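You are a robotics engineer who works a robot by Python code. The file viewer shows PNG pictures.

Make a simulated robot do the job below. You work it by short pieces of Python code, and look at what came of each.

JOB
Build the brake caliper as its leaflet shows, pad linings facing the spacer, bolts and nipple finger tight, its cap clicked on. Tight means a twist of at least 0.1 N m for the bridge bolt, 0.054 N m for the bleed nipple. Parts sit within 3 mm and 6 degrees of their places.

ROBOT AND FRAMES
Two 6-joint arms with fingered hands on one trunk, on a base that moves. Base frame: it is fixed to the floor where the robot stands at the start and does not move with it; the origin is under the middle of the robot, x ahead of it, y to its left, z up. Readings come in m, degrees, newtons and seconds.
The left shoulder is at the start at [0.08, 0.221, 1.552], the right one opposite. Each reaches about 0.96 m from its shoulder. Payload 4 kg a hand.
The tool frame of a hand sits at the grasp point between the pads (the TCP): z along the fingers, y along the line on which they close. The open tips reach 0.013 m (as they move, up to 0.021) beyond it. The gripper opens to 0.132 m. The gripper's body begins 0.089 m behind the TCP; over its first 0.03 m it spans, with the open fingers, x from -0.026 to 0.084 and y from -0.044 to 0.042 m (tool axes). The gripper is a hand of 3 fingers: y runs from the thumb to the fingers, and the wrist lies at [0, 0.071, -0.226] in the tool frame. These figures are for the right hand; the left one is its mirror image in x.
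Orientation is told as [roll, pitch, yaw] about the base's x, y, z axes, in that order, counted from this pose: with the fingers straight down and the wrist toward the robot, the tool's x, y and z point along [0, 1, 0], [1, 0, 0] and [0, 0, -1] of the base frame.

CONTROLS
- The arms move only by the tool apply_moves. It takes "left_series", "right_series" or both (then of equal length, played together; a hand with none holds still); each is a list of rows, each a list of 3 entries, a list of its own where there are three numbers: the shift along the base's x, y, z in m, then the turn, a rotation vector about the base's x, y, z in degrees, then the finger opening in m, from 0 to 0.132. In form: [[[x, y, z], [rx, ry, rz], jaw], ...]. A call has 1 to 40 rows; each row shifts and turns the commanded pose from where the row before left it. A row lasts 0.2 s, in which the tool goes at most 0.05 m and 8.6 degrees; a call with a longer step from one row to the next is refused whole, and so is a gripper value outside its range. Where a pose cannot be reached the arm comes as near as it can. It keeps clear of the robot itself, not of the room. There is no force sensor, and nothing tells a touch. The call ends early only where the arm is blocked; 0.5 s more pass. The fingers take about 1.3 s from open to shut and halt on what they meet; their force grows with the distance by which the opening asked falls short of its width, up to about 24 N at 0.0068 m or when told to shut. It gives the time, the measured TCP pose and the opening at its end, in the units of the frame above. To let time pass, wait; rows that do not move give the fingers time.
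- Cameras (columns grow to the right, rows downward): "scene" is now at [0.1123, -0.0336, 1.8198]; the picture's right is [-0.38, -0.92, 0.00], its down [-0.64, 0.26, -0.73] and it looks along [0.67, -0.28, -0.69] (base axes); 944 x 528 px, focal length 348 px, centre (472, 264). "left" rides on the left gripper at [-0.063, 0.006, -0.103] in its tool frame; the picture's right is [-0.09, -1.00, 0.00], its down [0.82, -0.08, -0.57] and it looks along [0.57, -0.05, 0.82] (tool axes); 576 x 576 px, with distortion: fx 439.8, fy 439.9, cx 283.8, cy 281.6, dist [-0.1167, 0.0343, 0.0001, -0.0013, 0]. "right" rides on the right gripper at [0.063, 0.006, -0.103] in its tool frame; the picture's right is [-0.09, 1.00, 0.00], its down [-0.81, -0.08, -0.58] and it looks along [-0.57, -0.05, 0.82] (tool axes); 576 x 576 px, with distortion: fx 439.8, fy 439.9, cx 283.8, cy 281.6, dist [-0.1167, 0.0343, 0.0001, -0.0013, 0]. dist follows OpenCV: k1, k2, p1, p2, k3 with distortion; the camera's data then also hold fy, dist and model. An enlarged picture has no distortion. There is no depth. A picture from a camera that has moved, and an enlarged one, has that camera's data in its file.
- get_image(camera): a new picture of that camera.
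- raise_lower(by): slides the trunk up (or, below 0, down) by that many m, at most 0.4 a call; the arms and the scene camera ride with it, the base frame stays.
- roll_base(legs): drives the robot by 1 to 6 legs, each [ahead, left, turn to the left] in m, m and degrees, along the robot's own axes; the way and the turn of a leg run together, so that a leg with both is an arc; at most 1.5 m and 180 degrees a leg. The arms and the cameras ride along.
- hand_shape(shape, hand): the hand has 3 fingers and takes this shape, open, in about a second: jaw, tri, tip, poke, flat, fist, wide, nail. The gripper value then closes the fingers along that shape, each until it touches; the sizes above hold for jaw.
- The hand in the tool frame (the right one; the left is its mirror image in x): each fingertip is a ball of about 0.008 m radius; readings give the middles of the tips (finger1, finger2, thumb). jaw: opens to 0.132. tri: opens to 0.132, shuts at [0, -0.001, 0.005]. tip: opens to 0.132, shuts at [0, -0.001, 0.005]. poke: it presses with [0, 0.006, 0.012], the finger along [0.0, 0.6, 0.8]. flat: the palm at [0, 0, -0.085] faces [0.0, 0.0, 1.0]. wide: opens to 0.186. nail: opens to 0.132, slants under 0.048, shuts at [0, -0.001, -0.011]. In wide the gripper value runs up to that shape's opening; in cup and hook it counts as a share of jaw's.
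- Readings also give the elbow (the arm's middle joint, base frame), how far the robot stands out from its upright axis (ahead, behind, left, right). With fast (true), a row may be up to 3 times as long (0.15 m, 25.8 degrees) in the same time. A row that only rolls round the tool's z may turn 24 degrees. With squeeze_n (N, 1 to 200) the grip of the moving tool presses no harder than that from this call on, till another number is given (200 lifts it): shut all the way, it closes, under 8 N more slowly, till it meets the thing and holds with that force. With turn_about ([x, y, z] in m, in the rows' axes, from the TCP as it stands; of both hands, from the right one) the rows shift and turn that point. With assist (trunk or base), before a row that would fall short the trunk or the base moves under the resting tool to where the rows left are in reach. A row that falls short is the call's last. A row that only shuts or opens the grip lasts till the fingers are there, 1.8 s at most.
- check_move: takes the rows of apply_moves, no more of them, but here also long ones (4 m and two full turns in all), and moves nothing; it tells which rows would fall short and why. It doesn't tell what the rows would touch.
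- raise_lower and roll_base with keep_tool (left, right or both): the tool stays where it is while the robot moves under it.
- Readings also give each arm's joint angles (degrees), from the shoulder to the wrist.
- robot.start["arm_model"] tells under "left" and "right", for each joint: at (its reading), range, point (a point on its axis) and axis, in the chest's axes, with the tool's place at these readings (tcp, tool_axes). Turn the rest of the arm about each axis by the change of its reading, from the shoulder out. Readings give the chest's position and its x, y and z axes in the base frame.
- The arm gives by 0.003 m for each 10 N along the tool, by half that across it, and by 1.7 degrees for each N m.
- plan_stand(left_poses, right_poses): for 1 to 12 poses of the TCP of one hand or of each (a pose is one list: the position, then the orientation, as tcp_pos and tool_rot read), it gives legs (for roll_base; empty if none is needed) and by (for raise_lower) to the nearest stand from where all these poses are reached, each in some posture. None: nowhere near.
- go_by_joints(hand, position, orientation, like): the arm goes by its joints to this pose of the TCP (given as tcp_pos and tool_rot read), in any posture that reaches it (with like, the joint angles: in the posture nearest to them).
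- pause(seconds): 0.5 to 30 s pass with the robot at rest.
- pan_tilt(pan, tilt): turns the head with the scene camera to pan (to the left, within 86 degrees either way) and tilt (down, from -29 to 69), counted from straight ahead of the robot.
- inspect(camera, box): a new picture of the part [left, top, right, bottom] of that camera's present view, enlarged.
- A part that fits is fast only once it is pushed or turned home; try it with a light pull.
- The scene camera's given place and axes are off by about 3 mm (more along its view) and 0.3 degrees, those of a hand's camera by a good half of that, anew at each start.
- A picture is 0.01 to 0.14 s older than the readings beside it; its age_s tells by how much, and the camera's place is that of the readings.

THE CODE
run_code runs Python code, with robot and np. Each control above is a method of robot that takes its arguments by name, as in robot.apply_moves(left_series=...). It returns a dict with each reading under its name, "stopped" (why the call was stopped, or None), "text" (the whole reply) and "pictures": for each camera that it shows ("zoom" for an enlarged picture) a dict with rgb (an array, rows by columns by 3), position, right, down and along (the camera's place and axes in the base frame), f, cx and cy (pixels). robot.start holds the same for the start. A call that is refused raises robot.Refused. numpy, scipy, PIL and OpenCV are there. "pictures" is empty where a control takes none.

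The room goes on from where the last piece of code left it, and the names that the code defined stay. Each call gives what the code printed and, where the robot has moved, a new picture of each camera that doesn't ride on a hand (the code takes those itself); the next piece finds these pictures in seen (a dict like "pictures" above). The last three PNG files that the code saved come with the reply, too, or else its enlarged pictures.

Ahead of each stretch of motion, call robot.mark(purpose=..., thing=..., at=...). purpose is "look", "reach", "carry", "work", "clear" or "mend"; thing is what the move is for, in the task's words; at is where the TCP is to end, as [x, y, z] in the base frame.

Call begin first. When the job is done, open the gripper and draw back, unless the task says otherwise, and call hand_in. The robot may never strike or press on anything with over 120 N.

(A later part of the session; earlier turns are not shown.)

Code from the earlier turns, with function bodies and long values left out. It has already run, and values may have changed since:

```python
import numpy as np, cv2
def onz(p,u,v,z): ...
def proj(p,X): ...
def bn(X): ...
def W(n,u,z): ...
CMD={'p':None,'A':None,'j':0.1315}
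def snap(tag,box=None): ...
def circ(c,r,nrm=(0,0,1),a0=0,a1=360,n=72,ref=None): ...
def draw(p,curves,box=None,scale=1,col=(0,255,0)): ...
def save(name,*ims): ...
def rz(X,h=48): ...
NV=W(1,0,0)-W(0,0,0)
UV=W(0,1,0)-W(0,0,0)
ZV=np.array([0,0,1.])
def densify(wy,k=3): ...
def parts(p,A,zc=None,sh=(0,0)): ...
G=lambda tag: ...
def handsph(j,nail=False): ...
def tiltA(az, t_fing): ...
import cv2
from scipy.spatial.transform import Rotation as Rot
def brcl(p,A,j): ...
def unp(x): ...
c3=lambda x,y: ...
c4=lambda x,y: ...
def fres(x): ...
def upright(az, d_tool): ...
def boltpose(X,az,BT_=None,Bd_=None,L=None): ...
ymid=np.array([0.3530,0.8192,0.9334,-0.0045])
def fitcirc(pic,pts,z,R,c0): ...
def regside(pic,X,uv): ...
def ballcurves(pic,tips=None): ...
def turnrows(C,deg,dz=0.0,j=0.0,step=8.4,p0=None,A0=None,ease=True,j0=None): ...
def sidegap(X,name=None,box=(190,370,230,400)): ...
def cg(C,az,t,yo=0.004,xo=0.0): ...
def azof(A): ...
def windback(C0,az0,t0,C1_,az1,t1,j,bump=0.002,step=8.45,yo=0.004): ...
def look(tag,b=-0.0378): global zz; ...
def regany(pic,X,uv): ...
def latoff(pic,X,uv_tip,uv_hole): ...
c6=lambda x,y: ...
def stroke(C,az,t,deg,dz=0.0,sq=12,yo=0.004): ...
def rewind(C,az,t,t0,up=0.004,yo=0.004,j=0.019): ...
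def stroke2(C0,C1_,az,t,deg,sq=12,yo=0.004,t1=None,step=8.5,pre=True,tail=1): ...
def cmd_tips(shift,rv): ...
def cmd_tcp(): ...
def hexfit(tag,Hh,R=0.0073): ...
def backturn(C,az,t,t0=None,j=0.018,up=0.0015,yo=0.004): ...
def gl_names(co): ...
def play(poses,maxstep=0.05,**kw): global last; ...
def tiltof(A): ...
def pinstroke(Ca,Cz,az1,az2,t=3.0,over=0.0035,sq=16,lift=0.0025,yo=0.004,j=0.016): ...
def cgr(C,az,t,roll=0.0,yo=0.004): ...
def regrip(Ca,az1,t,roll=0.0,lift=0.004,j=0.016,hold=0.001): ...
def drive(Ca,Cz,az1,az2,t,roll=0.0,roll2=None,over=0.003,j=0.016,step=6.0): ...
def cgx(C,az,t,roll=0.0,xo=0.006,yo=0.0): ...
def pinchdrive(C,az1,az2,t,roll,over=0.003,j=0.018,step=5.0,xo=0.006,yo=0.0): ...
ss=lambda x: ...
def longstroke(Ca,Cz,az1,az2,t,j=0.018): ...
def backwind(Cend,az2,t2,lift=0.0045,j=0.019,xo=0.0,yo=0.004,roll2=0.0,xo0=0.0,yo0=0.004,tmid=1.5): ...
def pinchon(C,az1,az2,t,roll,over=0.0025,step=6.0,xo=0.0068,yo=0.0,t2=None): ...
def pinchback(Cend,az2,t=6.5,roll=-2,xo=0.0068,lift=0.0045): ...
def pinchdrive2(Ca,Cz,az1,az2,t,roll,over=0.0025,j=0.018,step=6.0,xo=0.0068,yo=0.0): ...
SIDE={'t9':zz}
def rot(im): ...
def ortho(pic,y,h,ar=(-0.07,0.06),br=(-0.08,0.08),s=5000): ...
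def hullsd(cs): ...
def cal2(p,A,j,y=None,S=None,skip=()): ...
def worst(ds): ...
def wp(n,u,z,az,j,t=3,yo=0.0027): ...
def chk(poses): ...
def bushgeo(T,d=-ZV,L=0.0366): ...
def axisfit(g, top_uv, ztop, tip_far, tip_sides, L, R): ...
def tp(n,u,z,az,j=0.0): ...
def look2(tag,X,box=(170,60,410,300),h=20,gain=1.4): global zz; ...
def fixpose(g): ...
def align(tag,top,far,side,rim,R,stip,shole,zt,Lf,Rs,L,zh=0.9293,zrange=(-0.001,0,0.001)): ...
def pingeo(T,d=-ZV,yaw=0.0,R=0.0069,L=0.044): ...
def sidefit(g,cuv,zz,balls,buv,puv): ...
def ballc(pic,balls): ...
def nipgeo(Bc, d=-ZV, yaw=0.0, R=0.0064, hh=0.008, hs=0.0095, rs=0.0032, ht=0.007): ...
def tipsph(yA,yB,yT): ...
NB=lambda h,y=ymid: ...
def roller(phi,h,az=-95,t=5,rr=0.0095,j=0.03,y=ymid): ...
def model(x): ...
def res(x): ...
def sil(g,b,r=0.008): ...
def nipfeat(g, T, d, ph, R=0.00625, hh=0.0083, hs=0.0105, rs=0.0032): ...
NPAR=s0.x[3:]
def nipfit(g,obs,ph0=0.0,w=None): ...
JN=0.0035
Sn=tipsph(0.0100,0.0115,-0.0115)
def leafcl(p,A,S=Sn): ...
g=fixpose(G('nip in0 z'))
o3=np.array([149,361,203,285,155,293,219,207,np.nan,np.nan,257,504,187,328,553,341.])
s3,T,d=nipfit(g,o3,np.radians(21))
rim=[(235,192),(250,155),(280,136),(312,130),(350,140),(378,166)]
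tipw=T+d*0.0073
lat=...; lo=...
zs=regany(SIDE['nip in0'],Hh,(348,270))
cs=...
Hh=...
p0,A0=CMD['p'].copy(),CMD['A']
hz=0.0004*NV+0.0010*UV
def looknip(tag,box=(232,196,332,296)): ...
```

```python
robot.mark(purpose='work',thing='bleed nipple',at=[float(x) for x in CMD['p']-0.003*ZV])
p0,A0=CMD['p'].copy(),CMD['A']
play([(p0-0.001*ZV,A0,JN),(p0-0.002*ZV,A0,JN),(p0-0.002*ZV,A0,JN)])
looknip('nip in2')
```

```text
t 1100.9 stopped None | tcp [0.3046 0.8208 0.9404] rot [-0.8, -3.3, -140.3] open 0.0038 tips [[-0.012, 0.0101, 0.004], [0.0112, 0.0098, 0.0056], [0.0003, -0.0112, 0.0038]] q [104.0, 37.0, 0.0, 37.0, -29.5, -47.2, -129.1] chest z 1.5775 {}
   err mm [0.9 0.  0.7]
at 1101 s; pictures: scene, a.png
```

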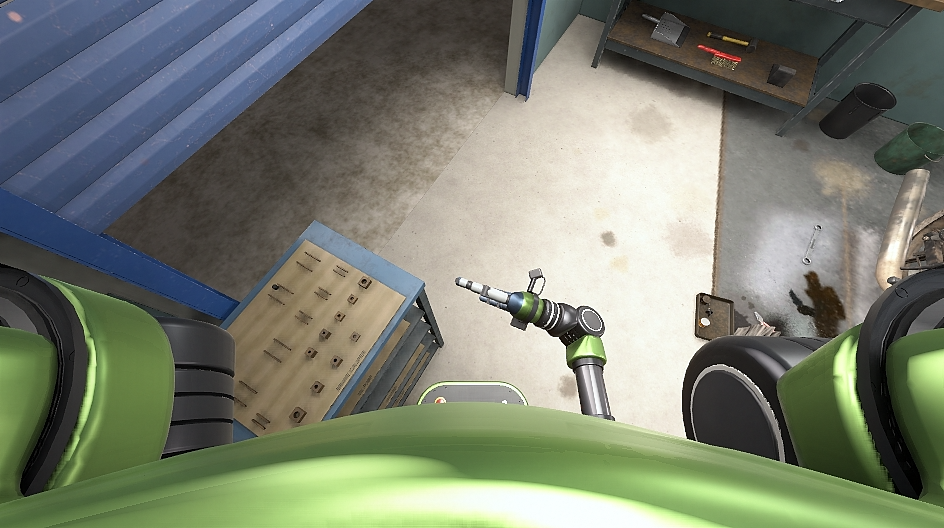

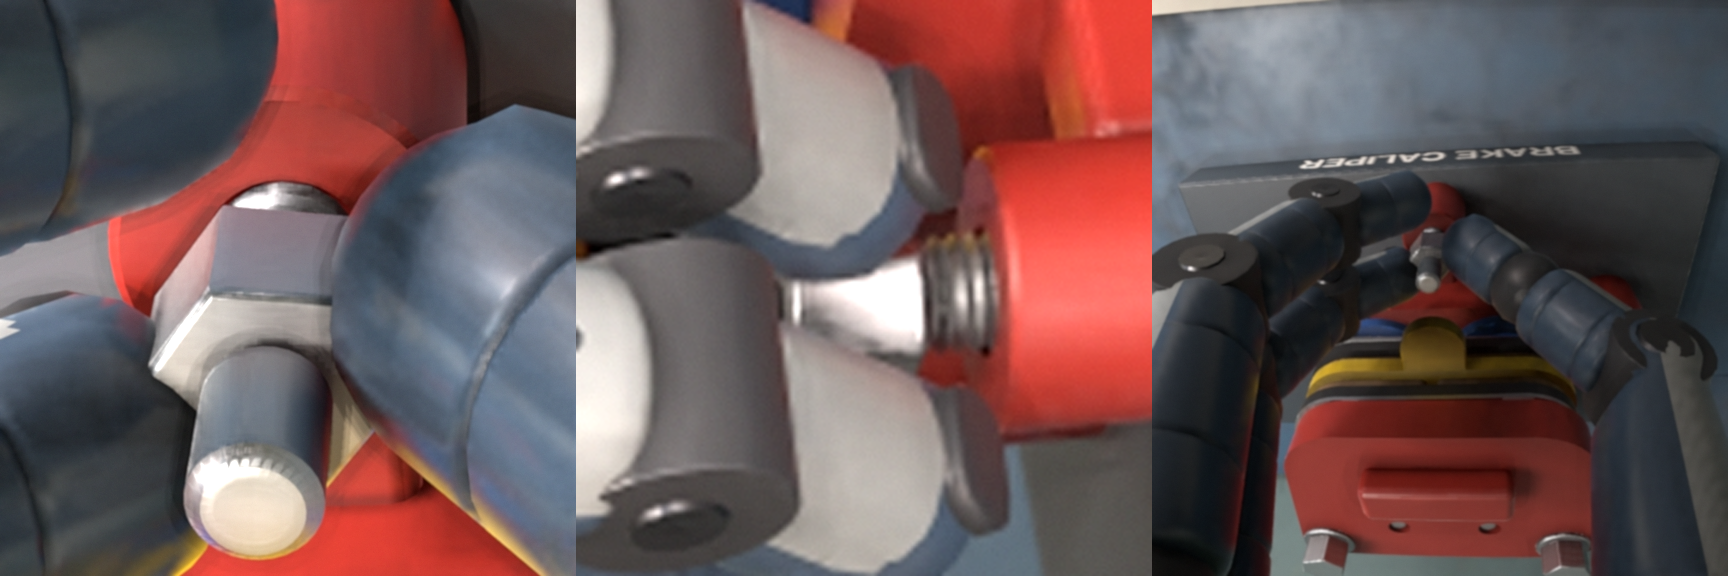

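```python
def spin(daz,piv,j,dz=0.0,step=6.0):
    p0,A0=CMD['p'].copy(),CMD['A']; X=p0+A0@piv
    m=int(np.ceil(abs(daz)/step))+1; w=np.ones(m); w[0]=w[-1]=0.5; ps=[]
    for u_ in np.cumsum(w)/w.sum():
        A=Rot.from_rotvec(ZV*np.radians(daz*u_)).as_matrix()@A0; ps.append((X+dz*u_*ZV-A@piv,A,j))
    return ps
PIV=np.array([0.0072,0.0,0.004])
ps=spin(-22,PIV,JN,-0.0002)
print([worst([cal2(p,A,j,S=Sn)]) for p,A,j in ps]); print([int(parts(p,A)['fore']*1000) for p,A,j in ps])
play(ps+[ps[-1]])
looknip('nip t1')
```

```text
['boss 2.4 web 6.2', 'boss 2.3 web 6.2', 'boss 2.2 web 6.2', 'boss 2.1 bridge 2.7', 'bridge 0.5 stack 1.9']
[14, 11, 9, 7, 6]
t 1102.4 stopped None | tcp [0.3054 0.823  0.9417] rot [-0.8, -2.9, -162.5] open 0.0032 tips [[-0.012, 0.0101, 0.004], [0.0112, 0.0098, 0.0056], [0.0001, -0.0111, 0.0037]] q [106.1, 34.3, 0.0, 41.6, -12.0, -40.1, -161.6] chest z 1.5774 {}
   err mm [ 0.7 -0.2  2.2]
at 1102 s; pictures: scene, a.png
```

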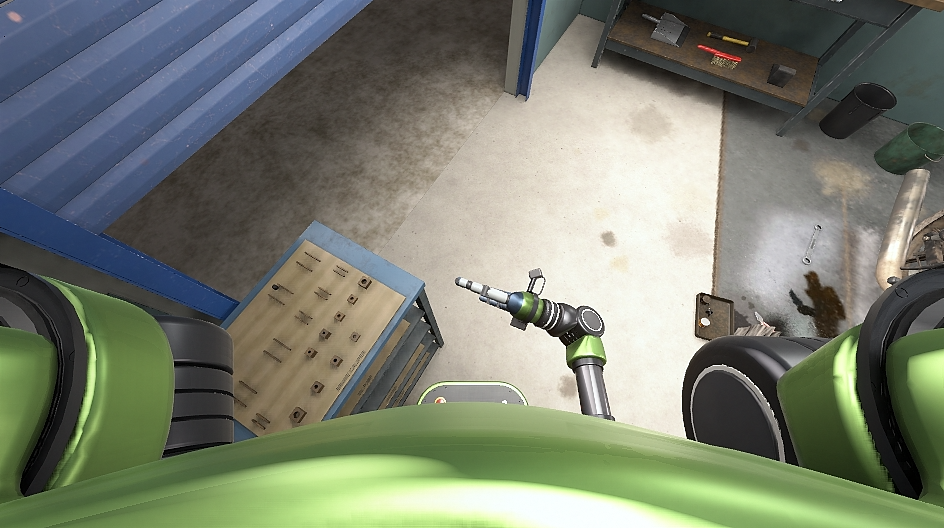

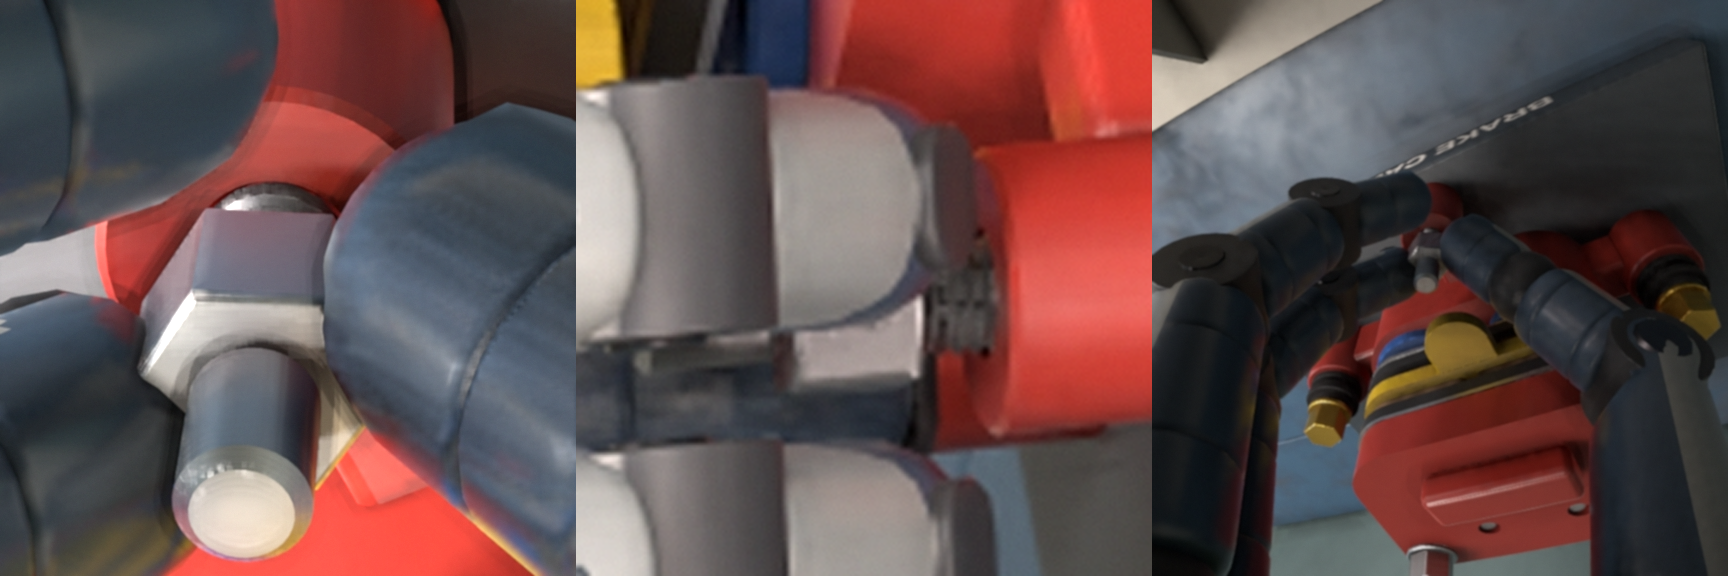

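```python
p0,A0=CMD['p'].copy(),CMD['A']
play([(p0+0.002*ZV,A0,JN),(p0+0.0042*ZV,A0,JN),(p0+0.0042*ZV,A0,JN)])
looknip('nip pull')
```

```text
t 1103.4 stopped None | tcp [0.3042 0.8228 0.943 ] rot [-0.7, -3.1, -162.5] open 0.0031 tips [[-0.012, 0.0101, 0.004], [0.0118, 0.0097, 0.0059], [0.0001, -0.0109, 0.0037]] q [106.1, 33.9, 0.0, 42.9, -11.8, -41.1, -161.9] chest z 1.5799 {}
   err mm [-0.5 -0.5 -0.7]
at 1103 s; pictures: scene, a.png
```

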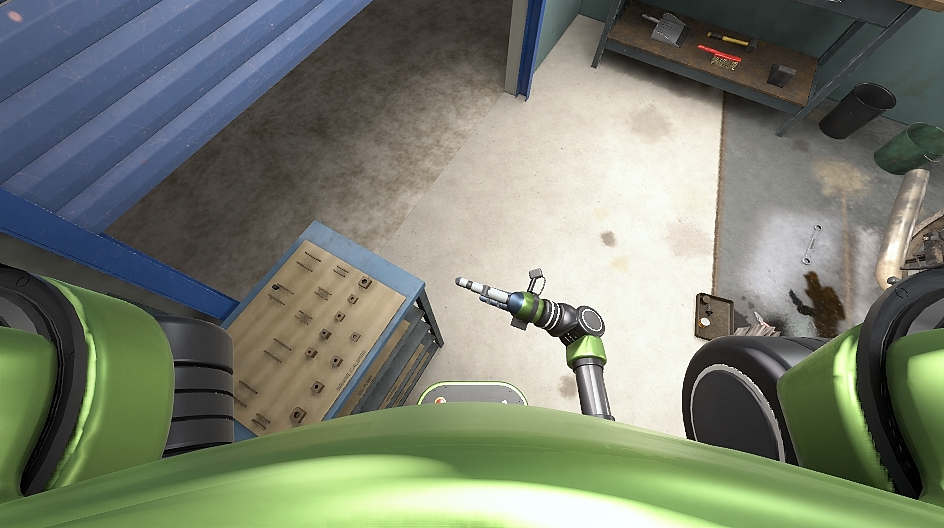

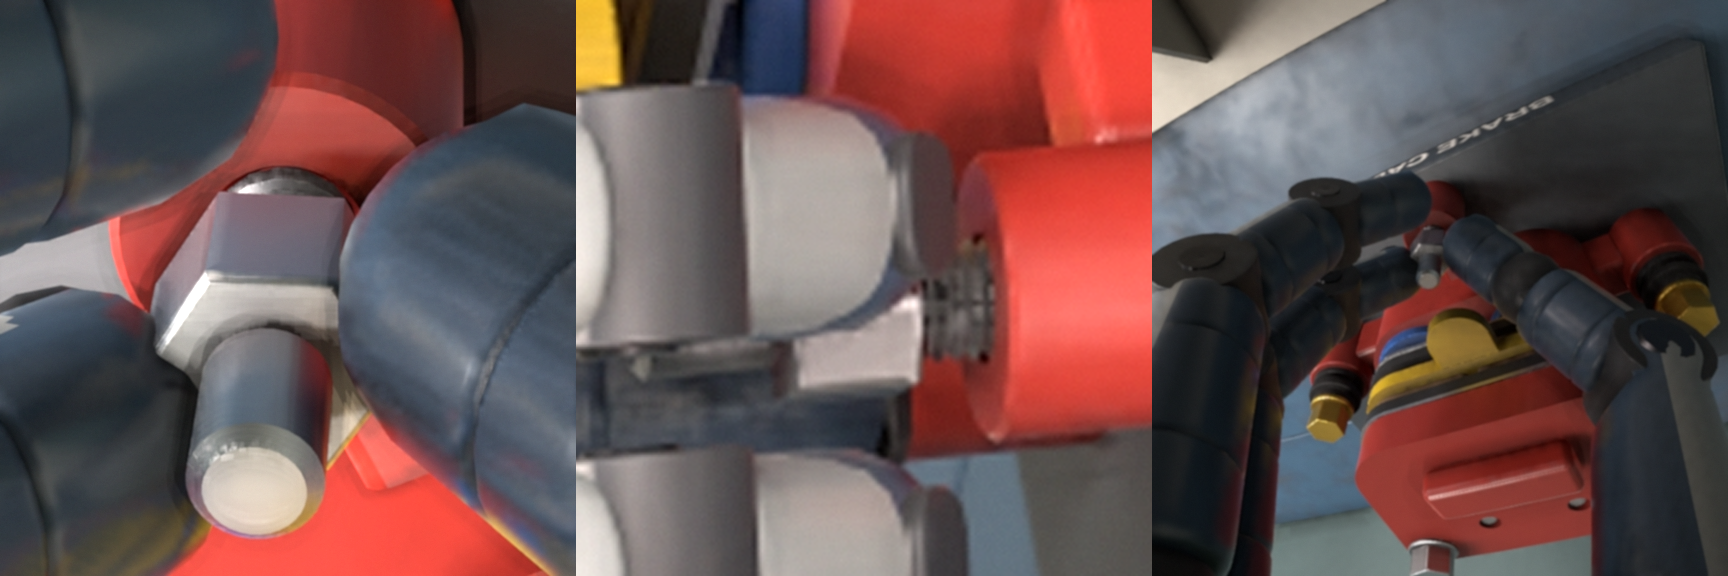

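```python
yn=np.array(ymid,float).copy(); yn[:3]+=[0.002,-0.0002,-0.0005]
NAX=np.array([0.3112,0.8192]); print(np.round(bn(NB(-0.0059,yn)),4))
def thumbat(phi,rr,z,j,az=-95,t=3):
    c=W(NAX[0]+rr*np.cos(np.radians(phi)),NAX[1]+rr*np.sin(np.radians(phi)),z); A=tiltA(az,t)
    return c-A@np.array([0,-j/2-0.009,0.002]),A,j
def nipcl(p,A,j,zhex=0.9308,S=None):
    S=handsph(j) if S is None else S; Pw=p+S[:,:3]@A.T; Q=np.array([bn(x) for x in Pw]); r=np.hypot(Q[:,0]-NAX[0],Q[:,1]-NAX[1]); o=[]
    for R,lo,hi in ((0.0064,zhex,zhex+0.0086),(0.0032,zhex,zhex+0.0186)):
        d=r-R; v=np.maximum(lo-Q[:,2],Q[:,2]-hi); o.append(float(np.min(np.hypot(np.maximum(d,0),np.maximum(v,0))+np.minimum(np.maximum(d,v),0)-S[:,3])))
    return np.array(o)
for j in (0.04,0.06,0.08):
  for az,t in ((-95,3),(-85,3),(-90,-3)):
    out=[]
    for phi in (240,215,180,130,85):
        p,A,_=thumbat(phi,0.0100,0.9485,j,az,t); o=parts(p,A)
        out.append('%d: leaf %.0f/%.0f nip %s %s'%(phi,leafcl(p,A,handsph(j))[0]*1000,o['fore']*1000,np.round(nipcl(p,A,j)*1000,1),worst([cal2(p,A,j,yn)]).split(' ')[:2]))
    print(j,az,t,'D %.3f'%o['D']); print('   '+'\n   '.join(out))
```

```text
[0.3112 0.8192 0.927 ]
0.04 -95 3 D 0.689
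   240: leaf 49/20 nip [ 1.8 -3. ] ['tab', '6.4']
   215: leaf 47/18 nip [ 1.8 -2.3] ['tab', '9.6']
   180: leaf 44/16 nip [ 1.8 -1.2] ['tab', '11.9']
   130: leaf 48/18 nip [ 1.8 -1.2] ['tab', '9.9']
   85: leaf 55/23 nip [ 1.8 -1.2] ['tab', '4.0']
0.04 -85 3 D 0.698
   240: leaf 54/29 nip [ 1.8 -2.8] ['tab', '7.6']
   215: leaf 51/27 nip [ 1.8 -1.9] ['tab', '10.5']
   180: leaf 49/25 nip [ 1.8 -1.2] ['tab', '12.3']
   130: leaf 53/28 nip [ 1.8 -1.2] ['tab', '9.9']
   85: leaf 59/33 nip [ 1.8 -1.2] ['tab', '4.0']
0.04 -90 -3 D 0.687
   240: leaf 51/26 nip [ 1.8 -2.5] ['tab', '7.2']
   215: leaf 47/23 nip [ 1.8 -1.9] ['tab', '10.1']
   180: leaf 45/20 nip [ 1.8 -1.2] ['tab', '12.2']
   130: leaf 49/20 nip [ 1.8 -1.2] ['tab', '9.9']
   85: leaf 56/24 nip [ 1.8 -1.2] ['tab', '4.0']
0.06 -95 3 D 0.683
   240: leaf 48/22 nip [ 1.8 -2.5] ['tab', '6.9']
   215: leaf 45/19 nip [ 1.8 -1.9] ['tab', '9.8']
   180: leaf 44/17 nip [ 1.8 -1.2] ['tab', '11.9']
   130: leaf 47/18 nip [ 1.8 -1.2] ['tab', '9.9']
   85: leaf 54/22 nip [ 1.8 -1.2] ['tab', '4.0']
0.06 -85 3 D 0.693
   240: leaf 55/31 nip [ 1.8 -2.3] ['tab', '7.6']
   215: leaf 52/29 nip [ 1.8 -1.6] ['tab', '10.5']
   180: leaf 50/27 nip [ 1.8 -1.2] ['tab', '12.3']
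   130: leaf 53/28 nip [ 1.8 -1.2] ['tab', '9.9']
   85: leaf 60/33 nip [ 1.8 -1.2] ['tab', '4.0']
0.06 -90 -3 D 0.682
   240: leaf 50/30 nip [ 1.8 -2. ] ['tab', '7.5']
   215: leaf 47/27 nip [ 1.8 -1.5] ['tab', '10.2']
   180: leaf 45/24 nip [ 1.8 -1.2] ['tab', '12.1']
   130: leaf 49/23 nip [ 1.8 -1.2] ['tab', '9.9']
   85: leaf 55/27 nip [ 1.8 -1.2] ['tab', '4.0']
0.08 -95 3 D 0.677
   240: leaf 48/24 nip [ 1.8 -1.9] ['tab', '7.3']
   215: leaf 45/22 nip [ 1.8 -1.5] ['tab', '10.0']
   180: leaf 43/19 nip [ 1.8 -1.2] ['tab', '11.9']
   130: leaf 46/19 nip [ 1.8 -1.2] ['tab', '9.9']
   85: leaf 53/23 nip [ 1.8 -1.2] ['tab', '4.0']
0.08 -85 3 D 0.688
   240: leaf 56/35 nip [ 1.8 -1.7] ['tab', '7.8']
   215: leaf 53/32 nip [ 1.8 -1.3] ['tab', '10.5']
   180: leaf 51/29 nip [ 1.8 -1.2] ['tab', '12.3']
   130: leaf 55/30 nip [ 1.8 -1.2] ['tab', '9.9']
   85: leaf 61/34 nip [ 1.8 -1.2] ['tab', '4.0']
0.08 -90 -3 D 0.678
   240: leaf 50/35 nip [ 1.8 -1.4] ['tab', '7.8']
   215: leaf 47/31 nip [ 1.8 -1.2] ['tab', '10.4']
   180: leaf 45/28 nip [ 1.8 -1.2] ['tab', '12.1']
   130: leaf 49/26 nip [ 1.8 -1.2] ['tab', '9.9']
   85: leaf 56/30 nip [ 1.8 -1.2] ['tab', '4.0']
at 1103 s; pictures: none, as the robot has not moved
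```

```python
JR=0.06; AZR=-90; TR=-2
def rollr(phi,z,zhex,itf):
    lo,hi=0.006,0.02
    for _ in range(14):
        m=(lo+hi)/2
        if nipcl(*thumbat(phi,m,z,JR,AZR,TR),zhex=zhex)[1]<-itf: lo=m
        else: hi=m
    return m
ZH=0.9308
p0,A0=CMD['p'].copy(),CMD['A']
rel=[(p0,A0,0.011),thumbat(100,0.0165,0.9425,0.016,-117,3),thumbat(122,0.0165,0.9455,0.026,-109,2),thumbat(150,0.016,0.9475,0.038,-101,0.5),thumbat(182,0.0155,0.9485,0.050,-94,-1),thumbat(212,0.0155,0.9485,JR,AZR,TR),thumbat(235,0.0150,0.9485,JR,AZR,TR)]
for p,A,j in densify(rel,2): print(np.round(nipcl(p,A,j)*1000,1),worst([cal2(p,A,j,yn)]),int(parts(p,A)['fore']*1000),int(leafcl(p,A,handsph(j))[0]*1000))
print([round(rollr(ph,0.9485,ZH,0.0012)*1000,1) for ph in (235,215,180,130,85)]); print(chk(rel)[:40])
```

```text
[-1.6  1.3] bridge 2.3 stack 4.8 9 43
[0.1 3.1] bridge 2.4 stack 4.6 9 43
[2.1 5.1] bridge 5.7 stack 7.8 9 42
[2.6 5.3] bridge 9.1 boss 9.3 8 41
[2.7 4.9] boss 10.5 tab 12.5 7 42
[3.8 5.3] boss 12.0 tab 14.6 7 42
[3.6 4.4] boss 12.6 tab 15.4 5 39
[4.6 4.8] boss 13.7 tab 17.1 6 37
[4.1 3.8] boss 13.8 tab 16.8 8 37
[4.9 4.3] boss 14.5 tab 17.3 13 37
[4.4 3.3] boss 14.3 tab 16.0 18 40
[4.9 3.6] boss 14.5 tab 15.4 24 42
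[4.5 2.8] tab 13.5 boss 14.4 26 44
[4.5 2.6] tab 11.7 boss 14.4 28 46
[10.9, 10.4, 10.0, 10.0, 10.0]
every row is in reach
left fingertips at
at 1103 s; pictures: scene
```

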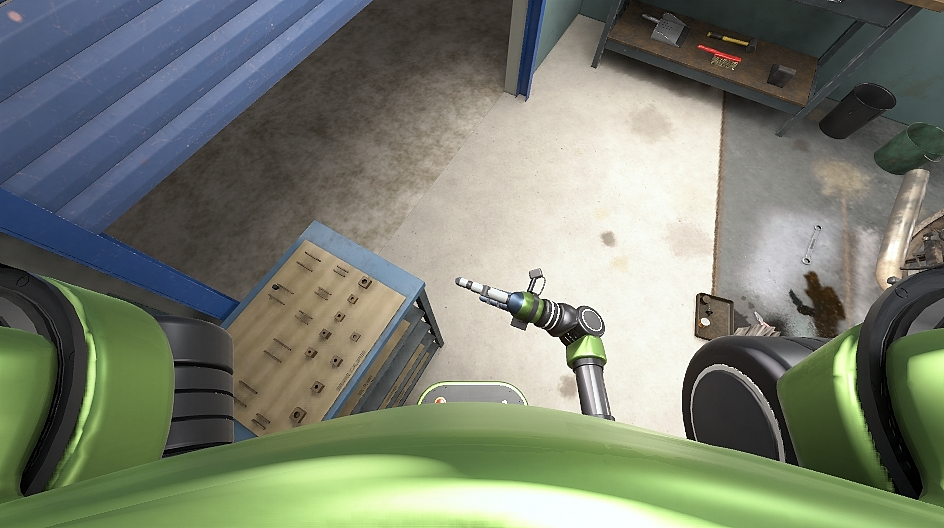

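```python
rel=[(p0,A0,0.011),thumbat(97,0.017,0.9425,0.015,-115,2.6),thumbat(112,0.0185,0.945,0.023,-107,1.6),thumbat(136,0.019,0.947,0.033,-99,0.3),thumbat(163,0.018,0.9485,0.044,-93,-1),thumbat(190,0.017,0.9485,0.054,AZR,TR),thumbat(215,0.0165,0.9485,JR,AZR,TR),thumbat(235,0.0150,0.9485,JR,AZR,TR)]
print([(np.round(nipcl(p,A,j)*1000,1).tolist(),int(parts(p,A)['fore']*1000)) for p,A,j in rel])
play(rel+[rel[-1]])
def lookroll(tag):
    snap(tag); g=G(tag); c=proj(g,W(NAX[0]-0.003,NAX[1],0.941)).astype(int); g=snap(tag+' z',(int(c[0])-60,int(c[1])-60,int(c[0])+60,int(c[1])+60)); z_=rz(NB(0.002),16); SIDE[tag]=z_
    save('a.png',np.clip(g['rgb']*1.3,0,255).astype(np.uint8),cv2.resize(np.clip(z_['rgb'][150:390,160:400]*1.3,0,255).astype(np.uint8),(576,576),interpolation=cv2.INTER_CUBIC),G(tag)['rgb'])
lookroll('roll0')
```

```text
[([0.1, 3.1], 9), ([3.0, 5.8], 9), ([5.3, 7.3], 8), ([6.7, 7.8], 7), ([6.7, 6.8], 11), ([6.0, 5.7], 18), ([5.6, 4.5], 24), ([4.5, 2.6], 28)]
t 1105.7 stopped None | tcp [0.3018 0.7681 0.9491] rot [0.2, 1.7, -130.6] open 0.0592 tips [[-0.0116, 0.0378, 0.0065], [0.0124, 0.0369, 0.0047], [-0.0003, -0.0393, 0.0039]] q [98.0, 25.4, 0.0, 57.1, -37.3, -59.6, -115.2] chest z 1.5799 {}
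   err mm [-0.8  0.2 -0. ]
at 1106 s; pictures: scene, a.png
```

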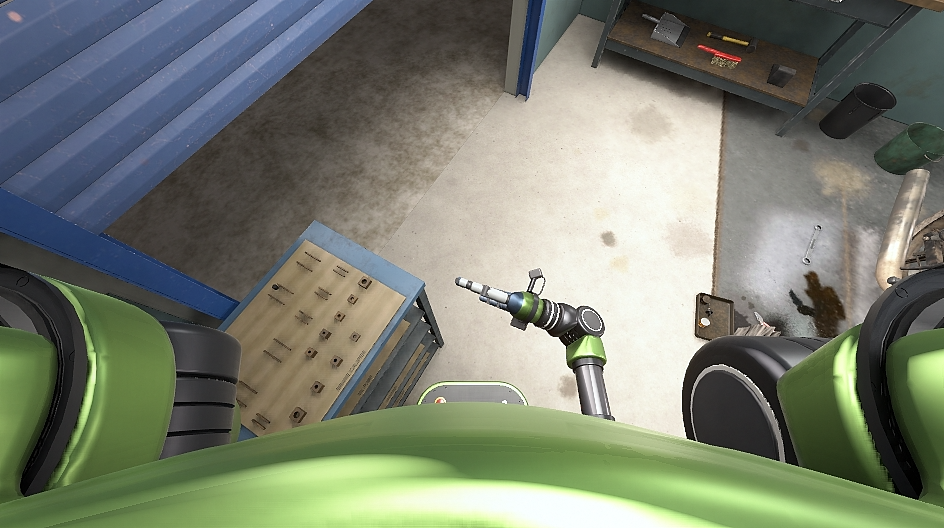

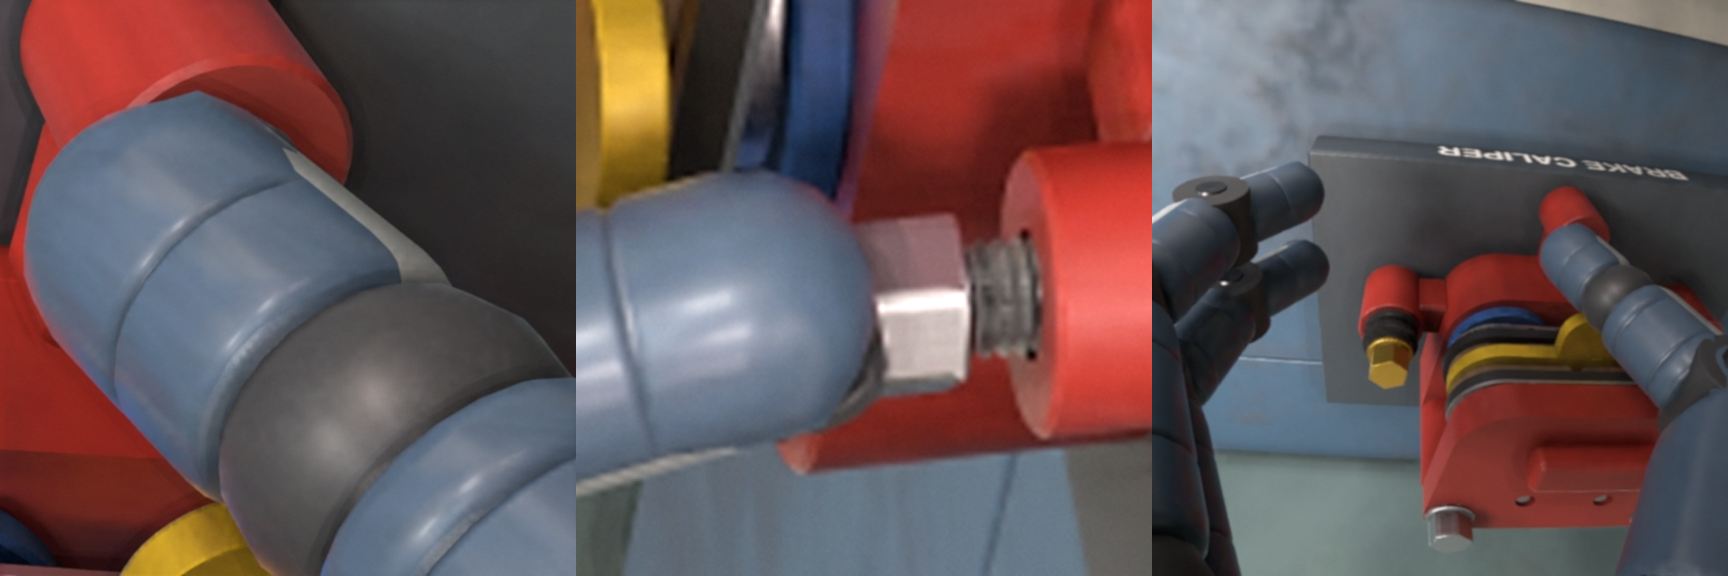

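```python
def rollpass(ph1,ph2,z1,z2,zhex,itf,step=11):
    m=int(np.ceil((ph1-ph2)/step)); ps=[]
    r1=rollr(ph1,z1,zhex,itf)
    ps.append(thumbat(ph1,r1+0.0018,z1,JR,AZR,TR)); ps.append(thumbat(ph1-2,r1,z1,JR,AZR,TR))
    for k in range(1,m+1):
        ph=ph1+(ph2-ph1)*k/m; z=z1+(z2-z1)*k/m
        ps.append(thumbat(ph,rollr(ph,z,zhex+(z-z1),itf),z,JR,AZR,TR))
    return ps
ps=rollpass(235,88,0.9490,0.9480,ZH,0.0013)
ps+=[thumbat(90,0.0125,0.948,JR,AZR,TR),thumbat(98,0.0155,0.948,JR,AZR,TR)]
print(len(ps),worst([cal2(p,A,j,yn) for p,A,j in ps]))
play(ps+[ps[-1]])
lookroll('roll1')
```

```text
18 tab 4.4 gpR 11.6
t 1109.7 stopped None | tcp [0.3102 0.7951 0.9492] rot [0.2, 1.8, -130.5] open 0.0592 tips [[-0.0116, 0.0378, 0.0065], [0.0119, 0.0378, 0.0048], [-0.0003, -0.0393, 0.0039]] q [99.8, 30.5, 0.0, 48.7, -38.2, -56.0, -114.2] chest z 1.5799 {}
   err mm [ 1.2 -0.4  0.6]
at 1110 s; pictures: scene, a.png
```

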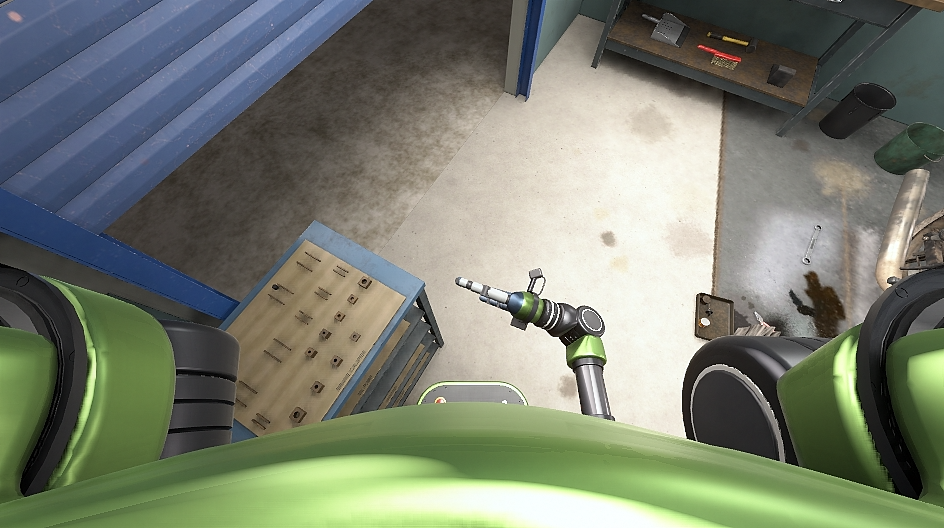

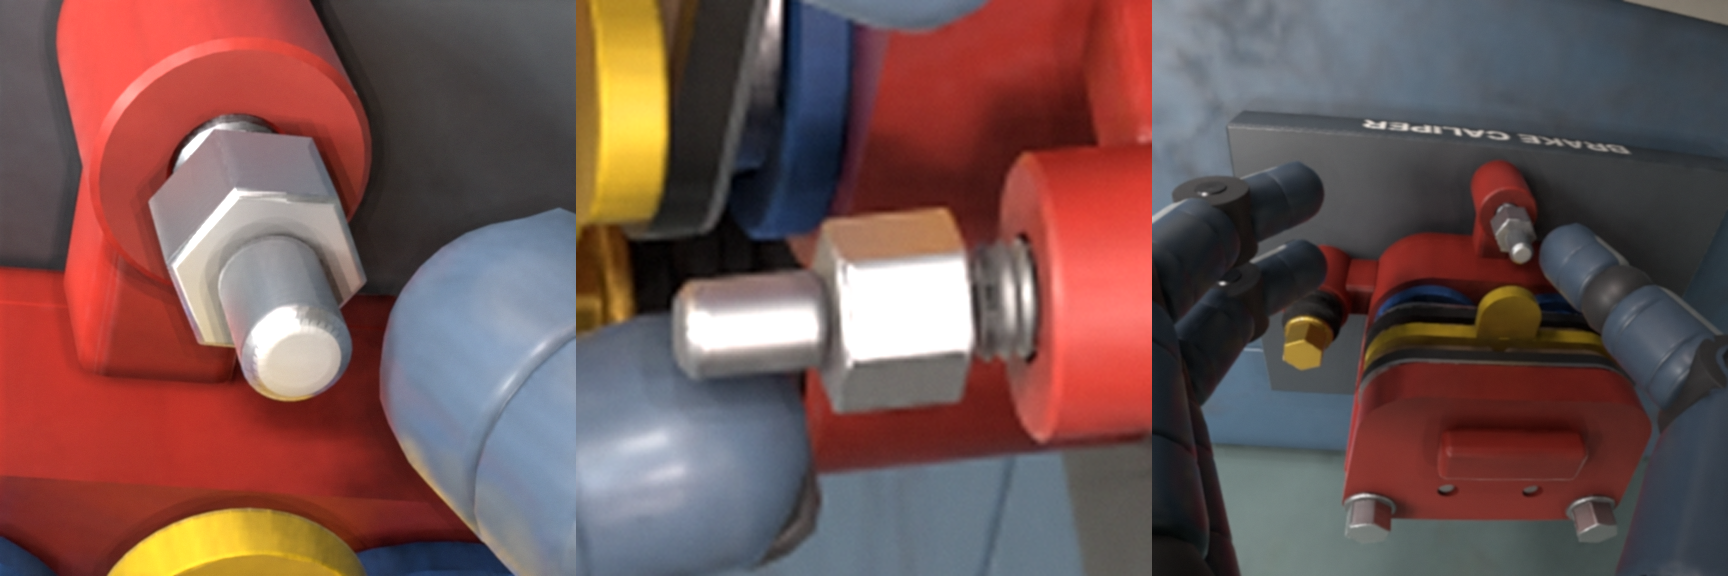

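```python
def crop(tag,b=(290,220,390,330),s=5.2): 
    return cv2.resize(np.clip(SIDE[tag]['rgb'][b[1]:b[3],b[0]:b[2]]*1.4,0,255).astype(np.uint8),None,fx=s,fy=s,interpolation=cv2.INTER_CUBIC)
save('a.png',crop('nip in2'),crop('roll0'),crop('roll1'))
```

```text
at 1110 s; pictures: a.png
```

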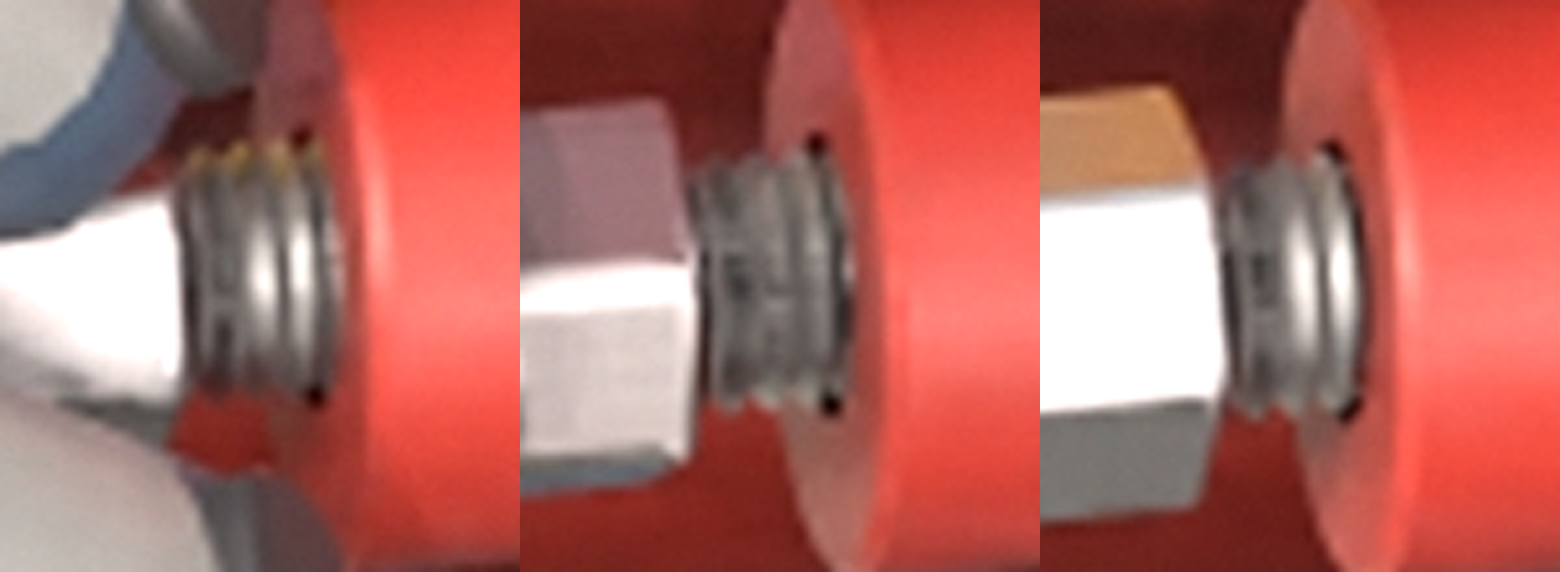

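```python
g=fixpose(G('roll1 z'))
Tb=g['tcp']+g['A']@np.array([-0.0003,-0.0393,0.0039])
for zt in (0.9485,0.9495,0.9505):
    S_=onz(g,299,360,zt); print(zt,'stem top',np.round(bn(S_),4),'thumb-stem',np.round((bn(Tb)-bn(S_))*1000,1))
Hh=W(*fitcirc(g,[(100,165),(130,95),(190,52),(260,49),(330,82),(362,140),(357,205)],0.9265,0.0081,S_),0.9265); print('boss',np.round(bn(Hh),4))
T=Hh+0.0043*ZV
zs=regany(SIDE['roll1'],Hh,(160+(1024-576)/2.4,150+297/2.4))
cs=nipgeo(T,-ZV,np.radians(-4),R=NPAR[0],hh=NPAR[1],hs=NPAR[2])[:-1]+[circ(Hh,0.0043),circ(Hh,0.0088)]
save('a.png',draw(g,cs+[sil(g,Tb),sil(g,Tb+0.002*ZV)]),draw(zs,cs+[sil(zs,Tb)],box=[130,170,370,410],scale=2.4))
print('cmd thumb',np.round(bn(CMD['p']+CMD['A']@np.array([-0.0003,-0.0393,0.0039])),4),'fix thumb',np.round(bn(Tb),4))
```

```text
0.9485 stem top [0.3085 0.8185 0.9485] thumb-stem [-1.  15.2 -2.9]
0.9495 stem top [0.3079 0.8182 0.9495] thumb-stem [-0.5 15.5 -3.9]
0.9505 stem top [0.3073 0.8179 0.9505] thumb-stem [ 0.1 15.9 -4.9]
boss [0.3065 0.818  0.9265]
cmd thumb [0.3087 0.8349 0.9461] fix thumb [0.3075 0.8337 0.9456]
at 1110 s; pictures: a.png
```

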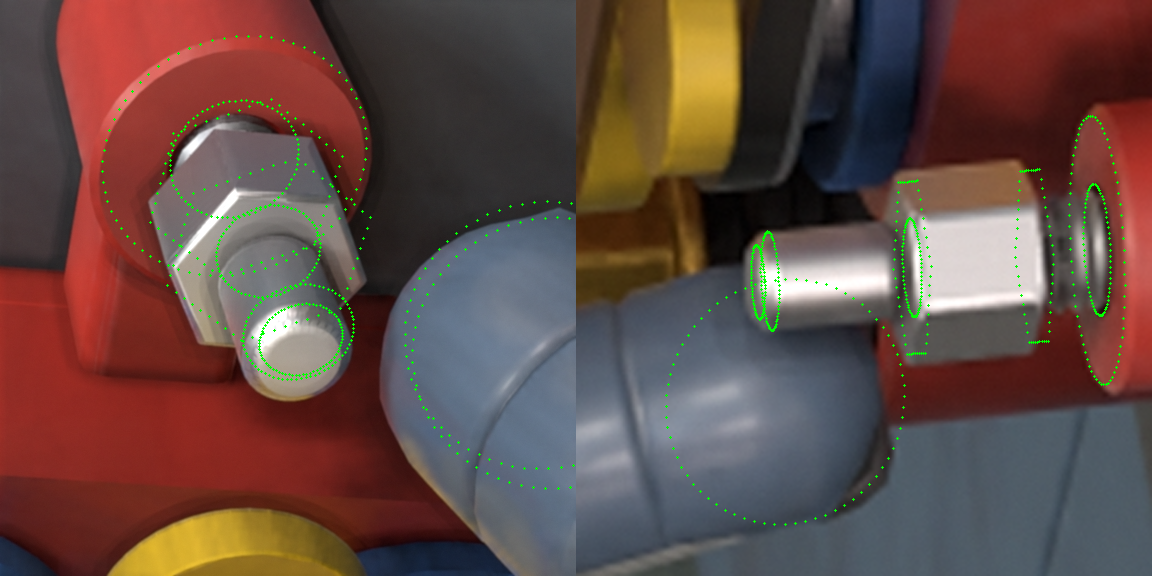

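```python
for j,az,t in ((0.06,-90,-2),(0.08,-90,-4),(0.095,-90,-5),(0.08,-100,-4)):
    out=[]
    for phi in (255,240,225,210,180,90,70,55,45):
        p,A,_=thumbat(phi,0.012,0.9372,j,az,t); o=parts(p,A)
        out.append('%d: leaf %.0f/%.0f nip %s %s'%(phi,leafcl(p,A,handsph(j))[0]*1000,o['fore']*1000,np.round(nipcl(p,A,j)*1000,1),worst([cal2(p,A,j,yn)])))
    print(j,az,t,'D %.3f'%o['D'],'finger z',round(float((p+A@np.array([0.012,j/2+0.008,0.013]))[2]),4)); print('   '+'\n   '.join(out))
```

```text
0.06 -90 -2 D 0.694 finger z 0.9235
   255: leaf 48/28 nip [-4.  -4.9] boss 2.7 tab 4.6
   240: leaf 45/26 nip [-3.8 -4. ] boss 2.7 web 6.6
   225: leaf 43/23 nip [-3.5 -2.8] boss 2.7 web 6.6
   210: leaf 41/21 nip [-3.1 -1.4] boss 2.7 web 6.6
   180: leaf 40/18 nip [-2.4  0.7] boss 2.7 web 6.6
   90: leaf 50/21 nip [-2.4  0.8] boss 2.7 web 6.6
   70: leaf 54/24 nip [-2.4  0.8] boss 2.7 tab 4.5
   55: leaf 57/27 nip [-2.4  0.8] tab 1.8 boss 2.7
   45: leaf 58/28 nip [-2.4  0.8] tab -0.1 house 2.3
0.08 -90 -4 D 0.689 finger z 0.9195
   255: leaf 48/36 nip [-3.1 -2.7] boss 2.7 tab 5.7
   240: leaf 45/34 nip [-3.  -2.3] boss 2.7 web 6.6
   225: leaf 43/31 nip [-2.9 -1.7] boss 2.7 web 6.6
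   210: leaf 41/29 nip [-2.7 -1. ] boss 2.7 web 6.6
   180: leaf 38/24 nip [-2.4  0.6] boss 2.7 web 6.6
   90: leaf 50/26 nip [-2.4  0.8] boss 2.7 web 6.6
   70: leaf 54/29 nip [-2.4  0.8] boss 2.7 tab 3.2
   55: leaf 56/31 nip [-2.4  0.8] tab 0.2 boss 2.7
   45: leaf 58/33 nip [-2.4  0.8] tab -1.9 house 2.3
0.095 -90 -5 D 0.685 finger z 0.9165
   255: leaf 50/42 nip [-2.6 -1. ] boss 2.7 tab 6.6
   240: leaf 47/40 nip [-2.5 -0.9] boss 2.7 web 6.6
   225: leaf 45/37 nip [-2.5 -0.6] boss 2.7 web 6.6
   210: leaf 42/35 nip [-2.4 -0.3] boss 2.7 web 6.6
   180: leaf 39/30 nip [-2.4  0.4] boss 2.7 web 6.6
   90: leaf 49/30 nip [-2.4  0.8] boss 2.7 tab 5.8
   70: leaf 53/33 nip [-2.4  0.8] tab 2.1 boss 2.7
   55: leaf 56/36 nip [-2.4  0.8] tab -1.0 boss 2.7
   45: leaf 57/37 nip [-2.4  0.8] tab -3.0 house 2.3
0.08 -100 -4 D 0.675 finger z 0.9195
   255: leaf 38/22 nip [-3.1 -2.8] boss 2.7 tab 4.9
   240: leaf 35/19 nip [-3.1 -2.6] boss 2.7 web 6.6
   225: leaf 33/17 nip [-3.  -2.1] boss 2.7 web 6.6
   210: leaf 31/14 nip [-2.8 -1.5] boss 2.7 web 6.6
   180: leaf 30/10 nip [-2.4  0.1] boss 2.7 web 6.6
   90: leaf 40/11 nip [-2.4  0.8] boss 2.7 tab 6.4
   70: leaf 44/13 nip [-2.4  0.8] boss 2.7 tab 2.8
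   55: leaf 47/16 nip [-2.4  0.8] tab -0.2 boss 2.7
   45: leaf 48/17 nip [-2.4  0.8] tab -2.3 house 2.3
at 1110 s; pictures: none, as the robot has not moved
```

```python
def backarc(ph0,ph1,z0,z1,r=0.0185,step=30):
    m=int(np.ceil((ph1-ph0)/step)); return [thumbat(ph0+(ph1-ph0)*k/m,r,z0+(z1-z0)*k/m,JR,AZR,TR) for k in range(1,m+1)]
def hexarc(ph1,ph2,z1,z2,rr,step=11,enter=True):
    m=int(np.ceil((ph1-ph2)/step)); ps=[thumbat(ph1+2,rr+0.0035,z1,JR,AZR,TR),thumbat(ph1,rr+0.0008,z1,JR,AZR,TR)] if enter else []
    return ps+[thumbat(ph1+(ph2-ph1)*k/m,rr,z1+(z2-z1)*k/m,JR,AZR,TR) for k in range(1,m+1)]
ps=backarc(98,218,0.948,0.9375)+hexarc(216,150,0.9372,0.9372,0.0113)
print([np.round(nipcl(p,A,j)*1000,1).tolist() for p,A,j in ps],worst([cal2(p,A,j,yn) for p,A,j in ps]))
play(ps+[ps[-1]])
lookroll('roll2a')
```

```text
[[5.5, 7.3], [4.6, 7.3], [4.1, 6.8], [3.0, 3.8], [-0.6, 0.4], [-3.2, -1.9], [-3.6, -1.5], [-3.3, -0.6], [-3.1, -0.0], [-3.1, 0.1], [-3.1, 0.1], [-3.1, 0.1]] boss 2.5 web 6.3
t 1112.9 stopped None | tcp [0.3002 0.7875 0.9374] rot [0.2, 1.8, -130.4] open 0.0616 tips [[-0.0116, 0.0378, 0.0065], [0.0119, 0.0378, 0.0048], [-0.0005, -0.0407, 0.0044]] q [99.6, 28.6, 0.0, 49.9, -38.6, -55.6, -113.4] chest z 1.5778 {}
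   err mm [-1.2  1.7 -0.4]
at 1113 s; pictures: scene, a.png
```

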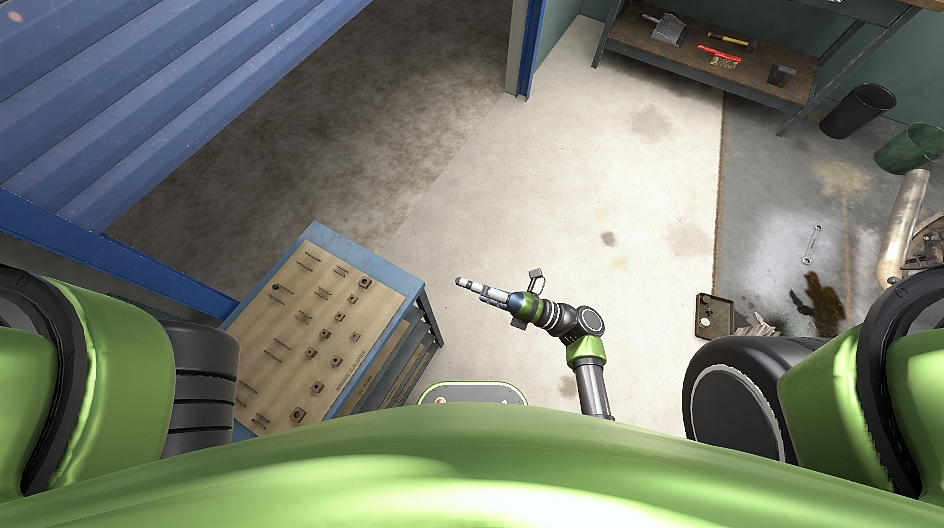

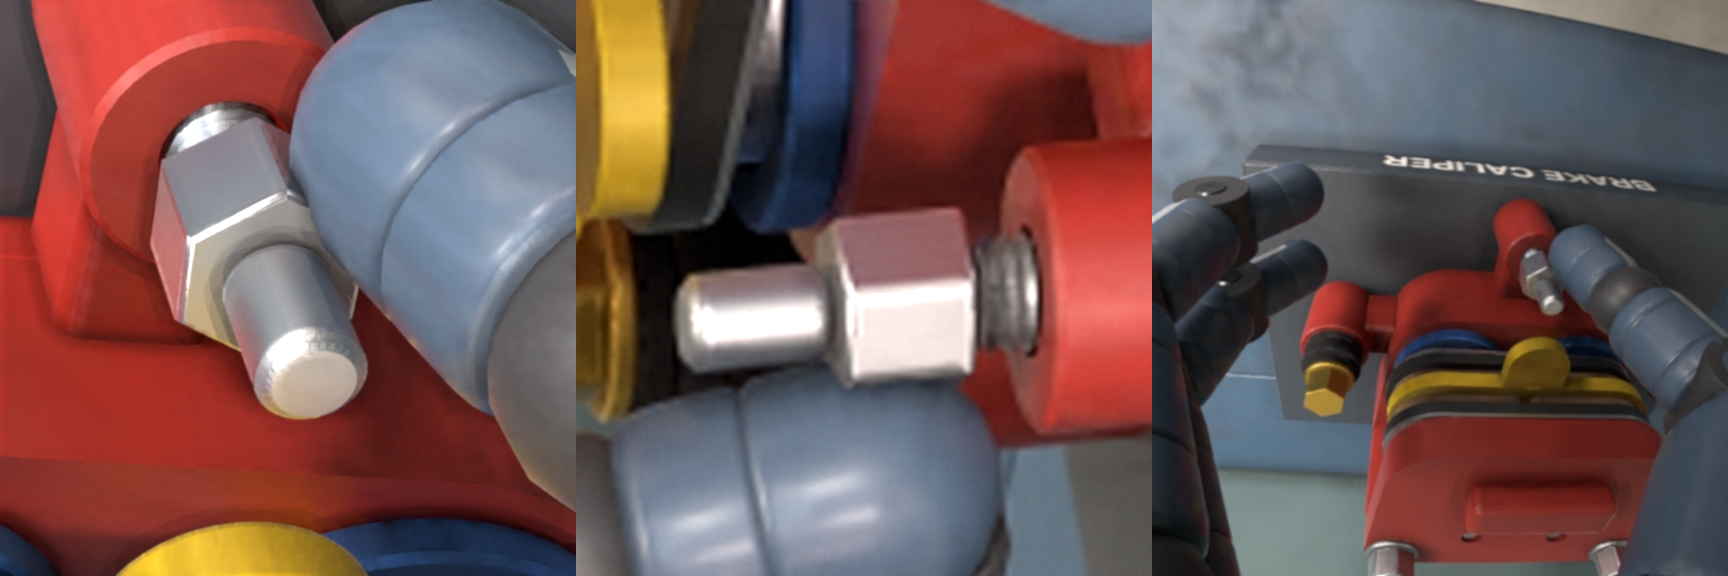

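```python
def exitarc(ph,z,rr=0.0115): return [thumbat(ph,rr+0.0022,z,JR,AZR,TR),thumbat(ph+6,0.0168,z,JR,AZR,TR)]
ps=hexarc(150,68,0.9372,0.9369,0.0115,enter=False)+exitarc(68,0.9369)
print(worst([cal2(p,A,j,yn) for p,A,j in ps]),[worst([cal2(p,A,j,yn,skip=('boss',))]) for p,A,j in ps[-3:]])
play(ps+[ps[-1]])
lookroll('roll2b')
```

```text
boss 2.3 tab 4.1 ['tab 4.1 web 5.7', 'tab 4.9 house 5.3', 'earR 5.6 house 5.8']
t 1115.6 stopped None | tcp [0.3168 0.7966 0.938 ] rot [0.2, 1.8, -130.5] open 0.0596 tips [[-0.0116, 0.0378, 0.0065], [0.0119, 0.0378, 0.0048], [0.0005, -0.0391, 0.0041]] q [99.5, 32.9, 0.0, 42.6, -39.9, -53.3, -111.1] chest z 1.5778 {}
   err mm [0.9 0.3 0.5]
at 1116 s; pictures: scene, a.png
```

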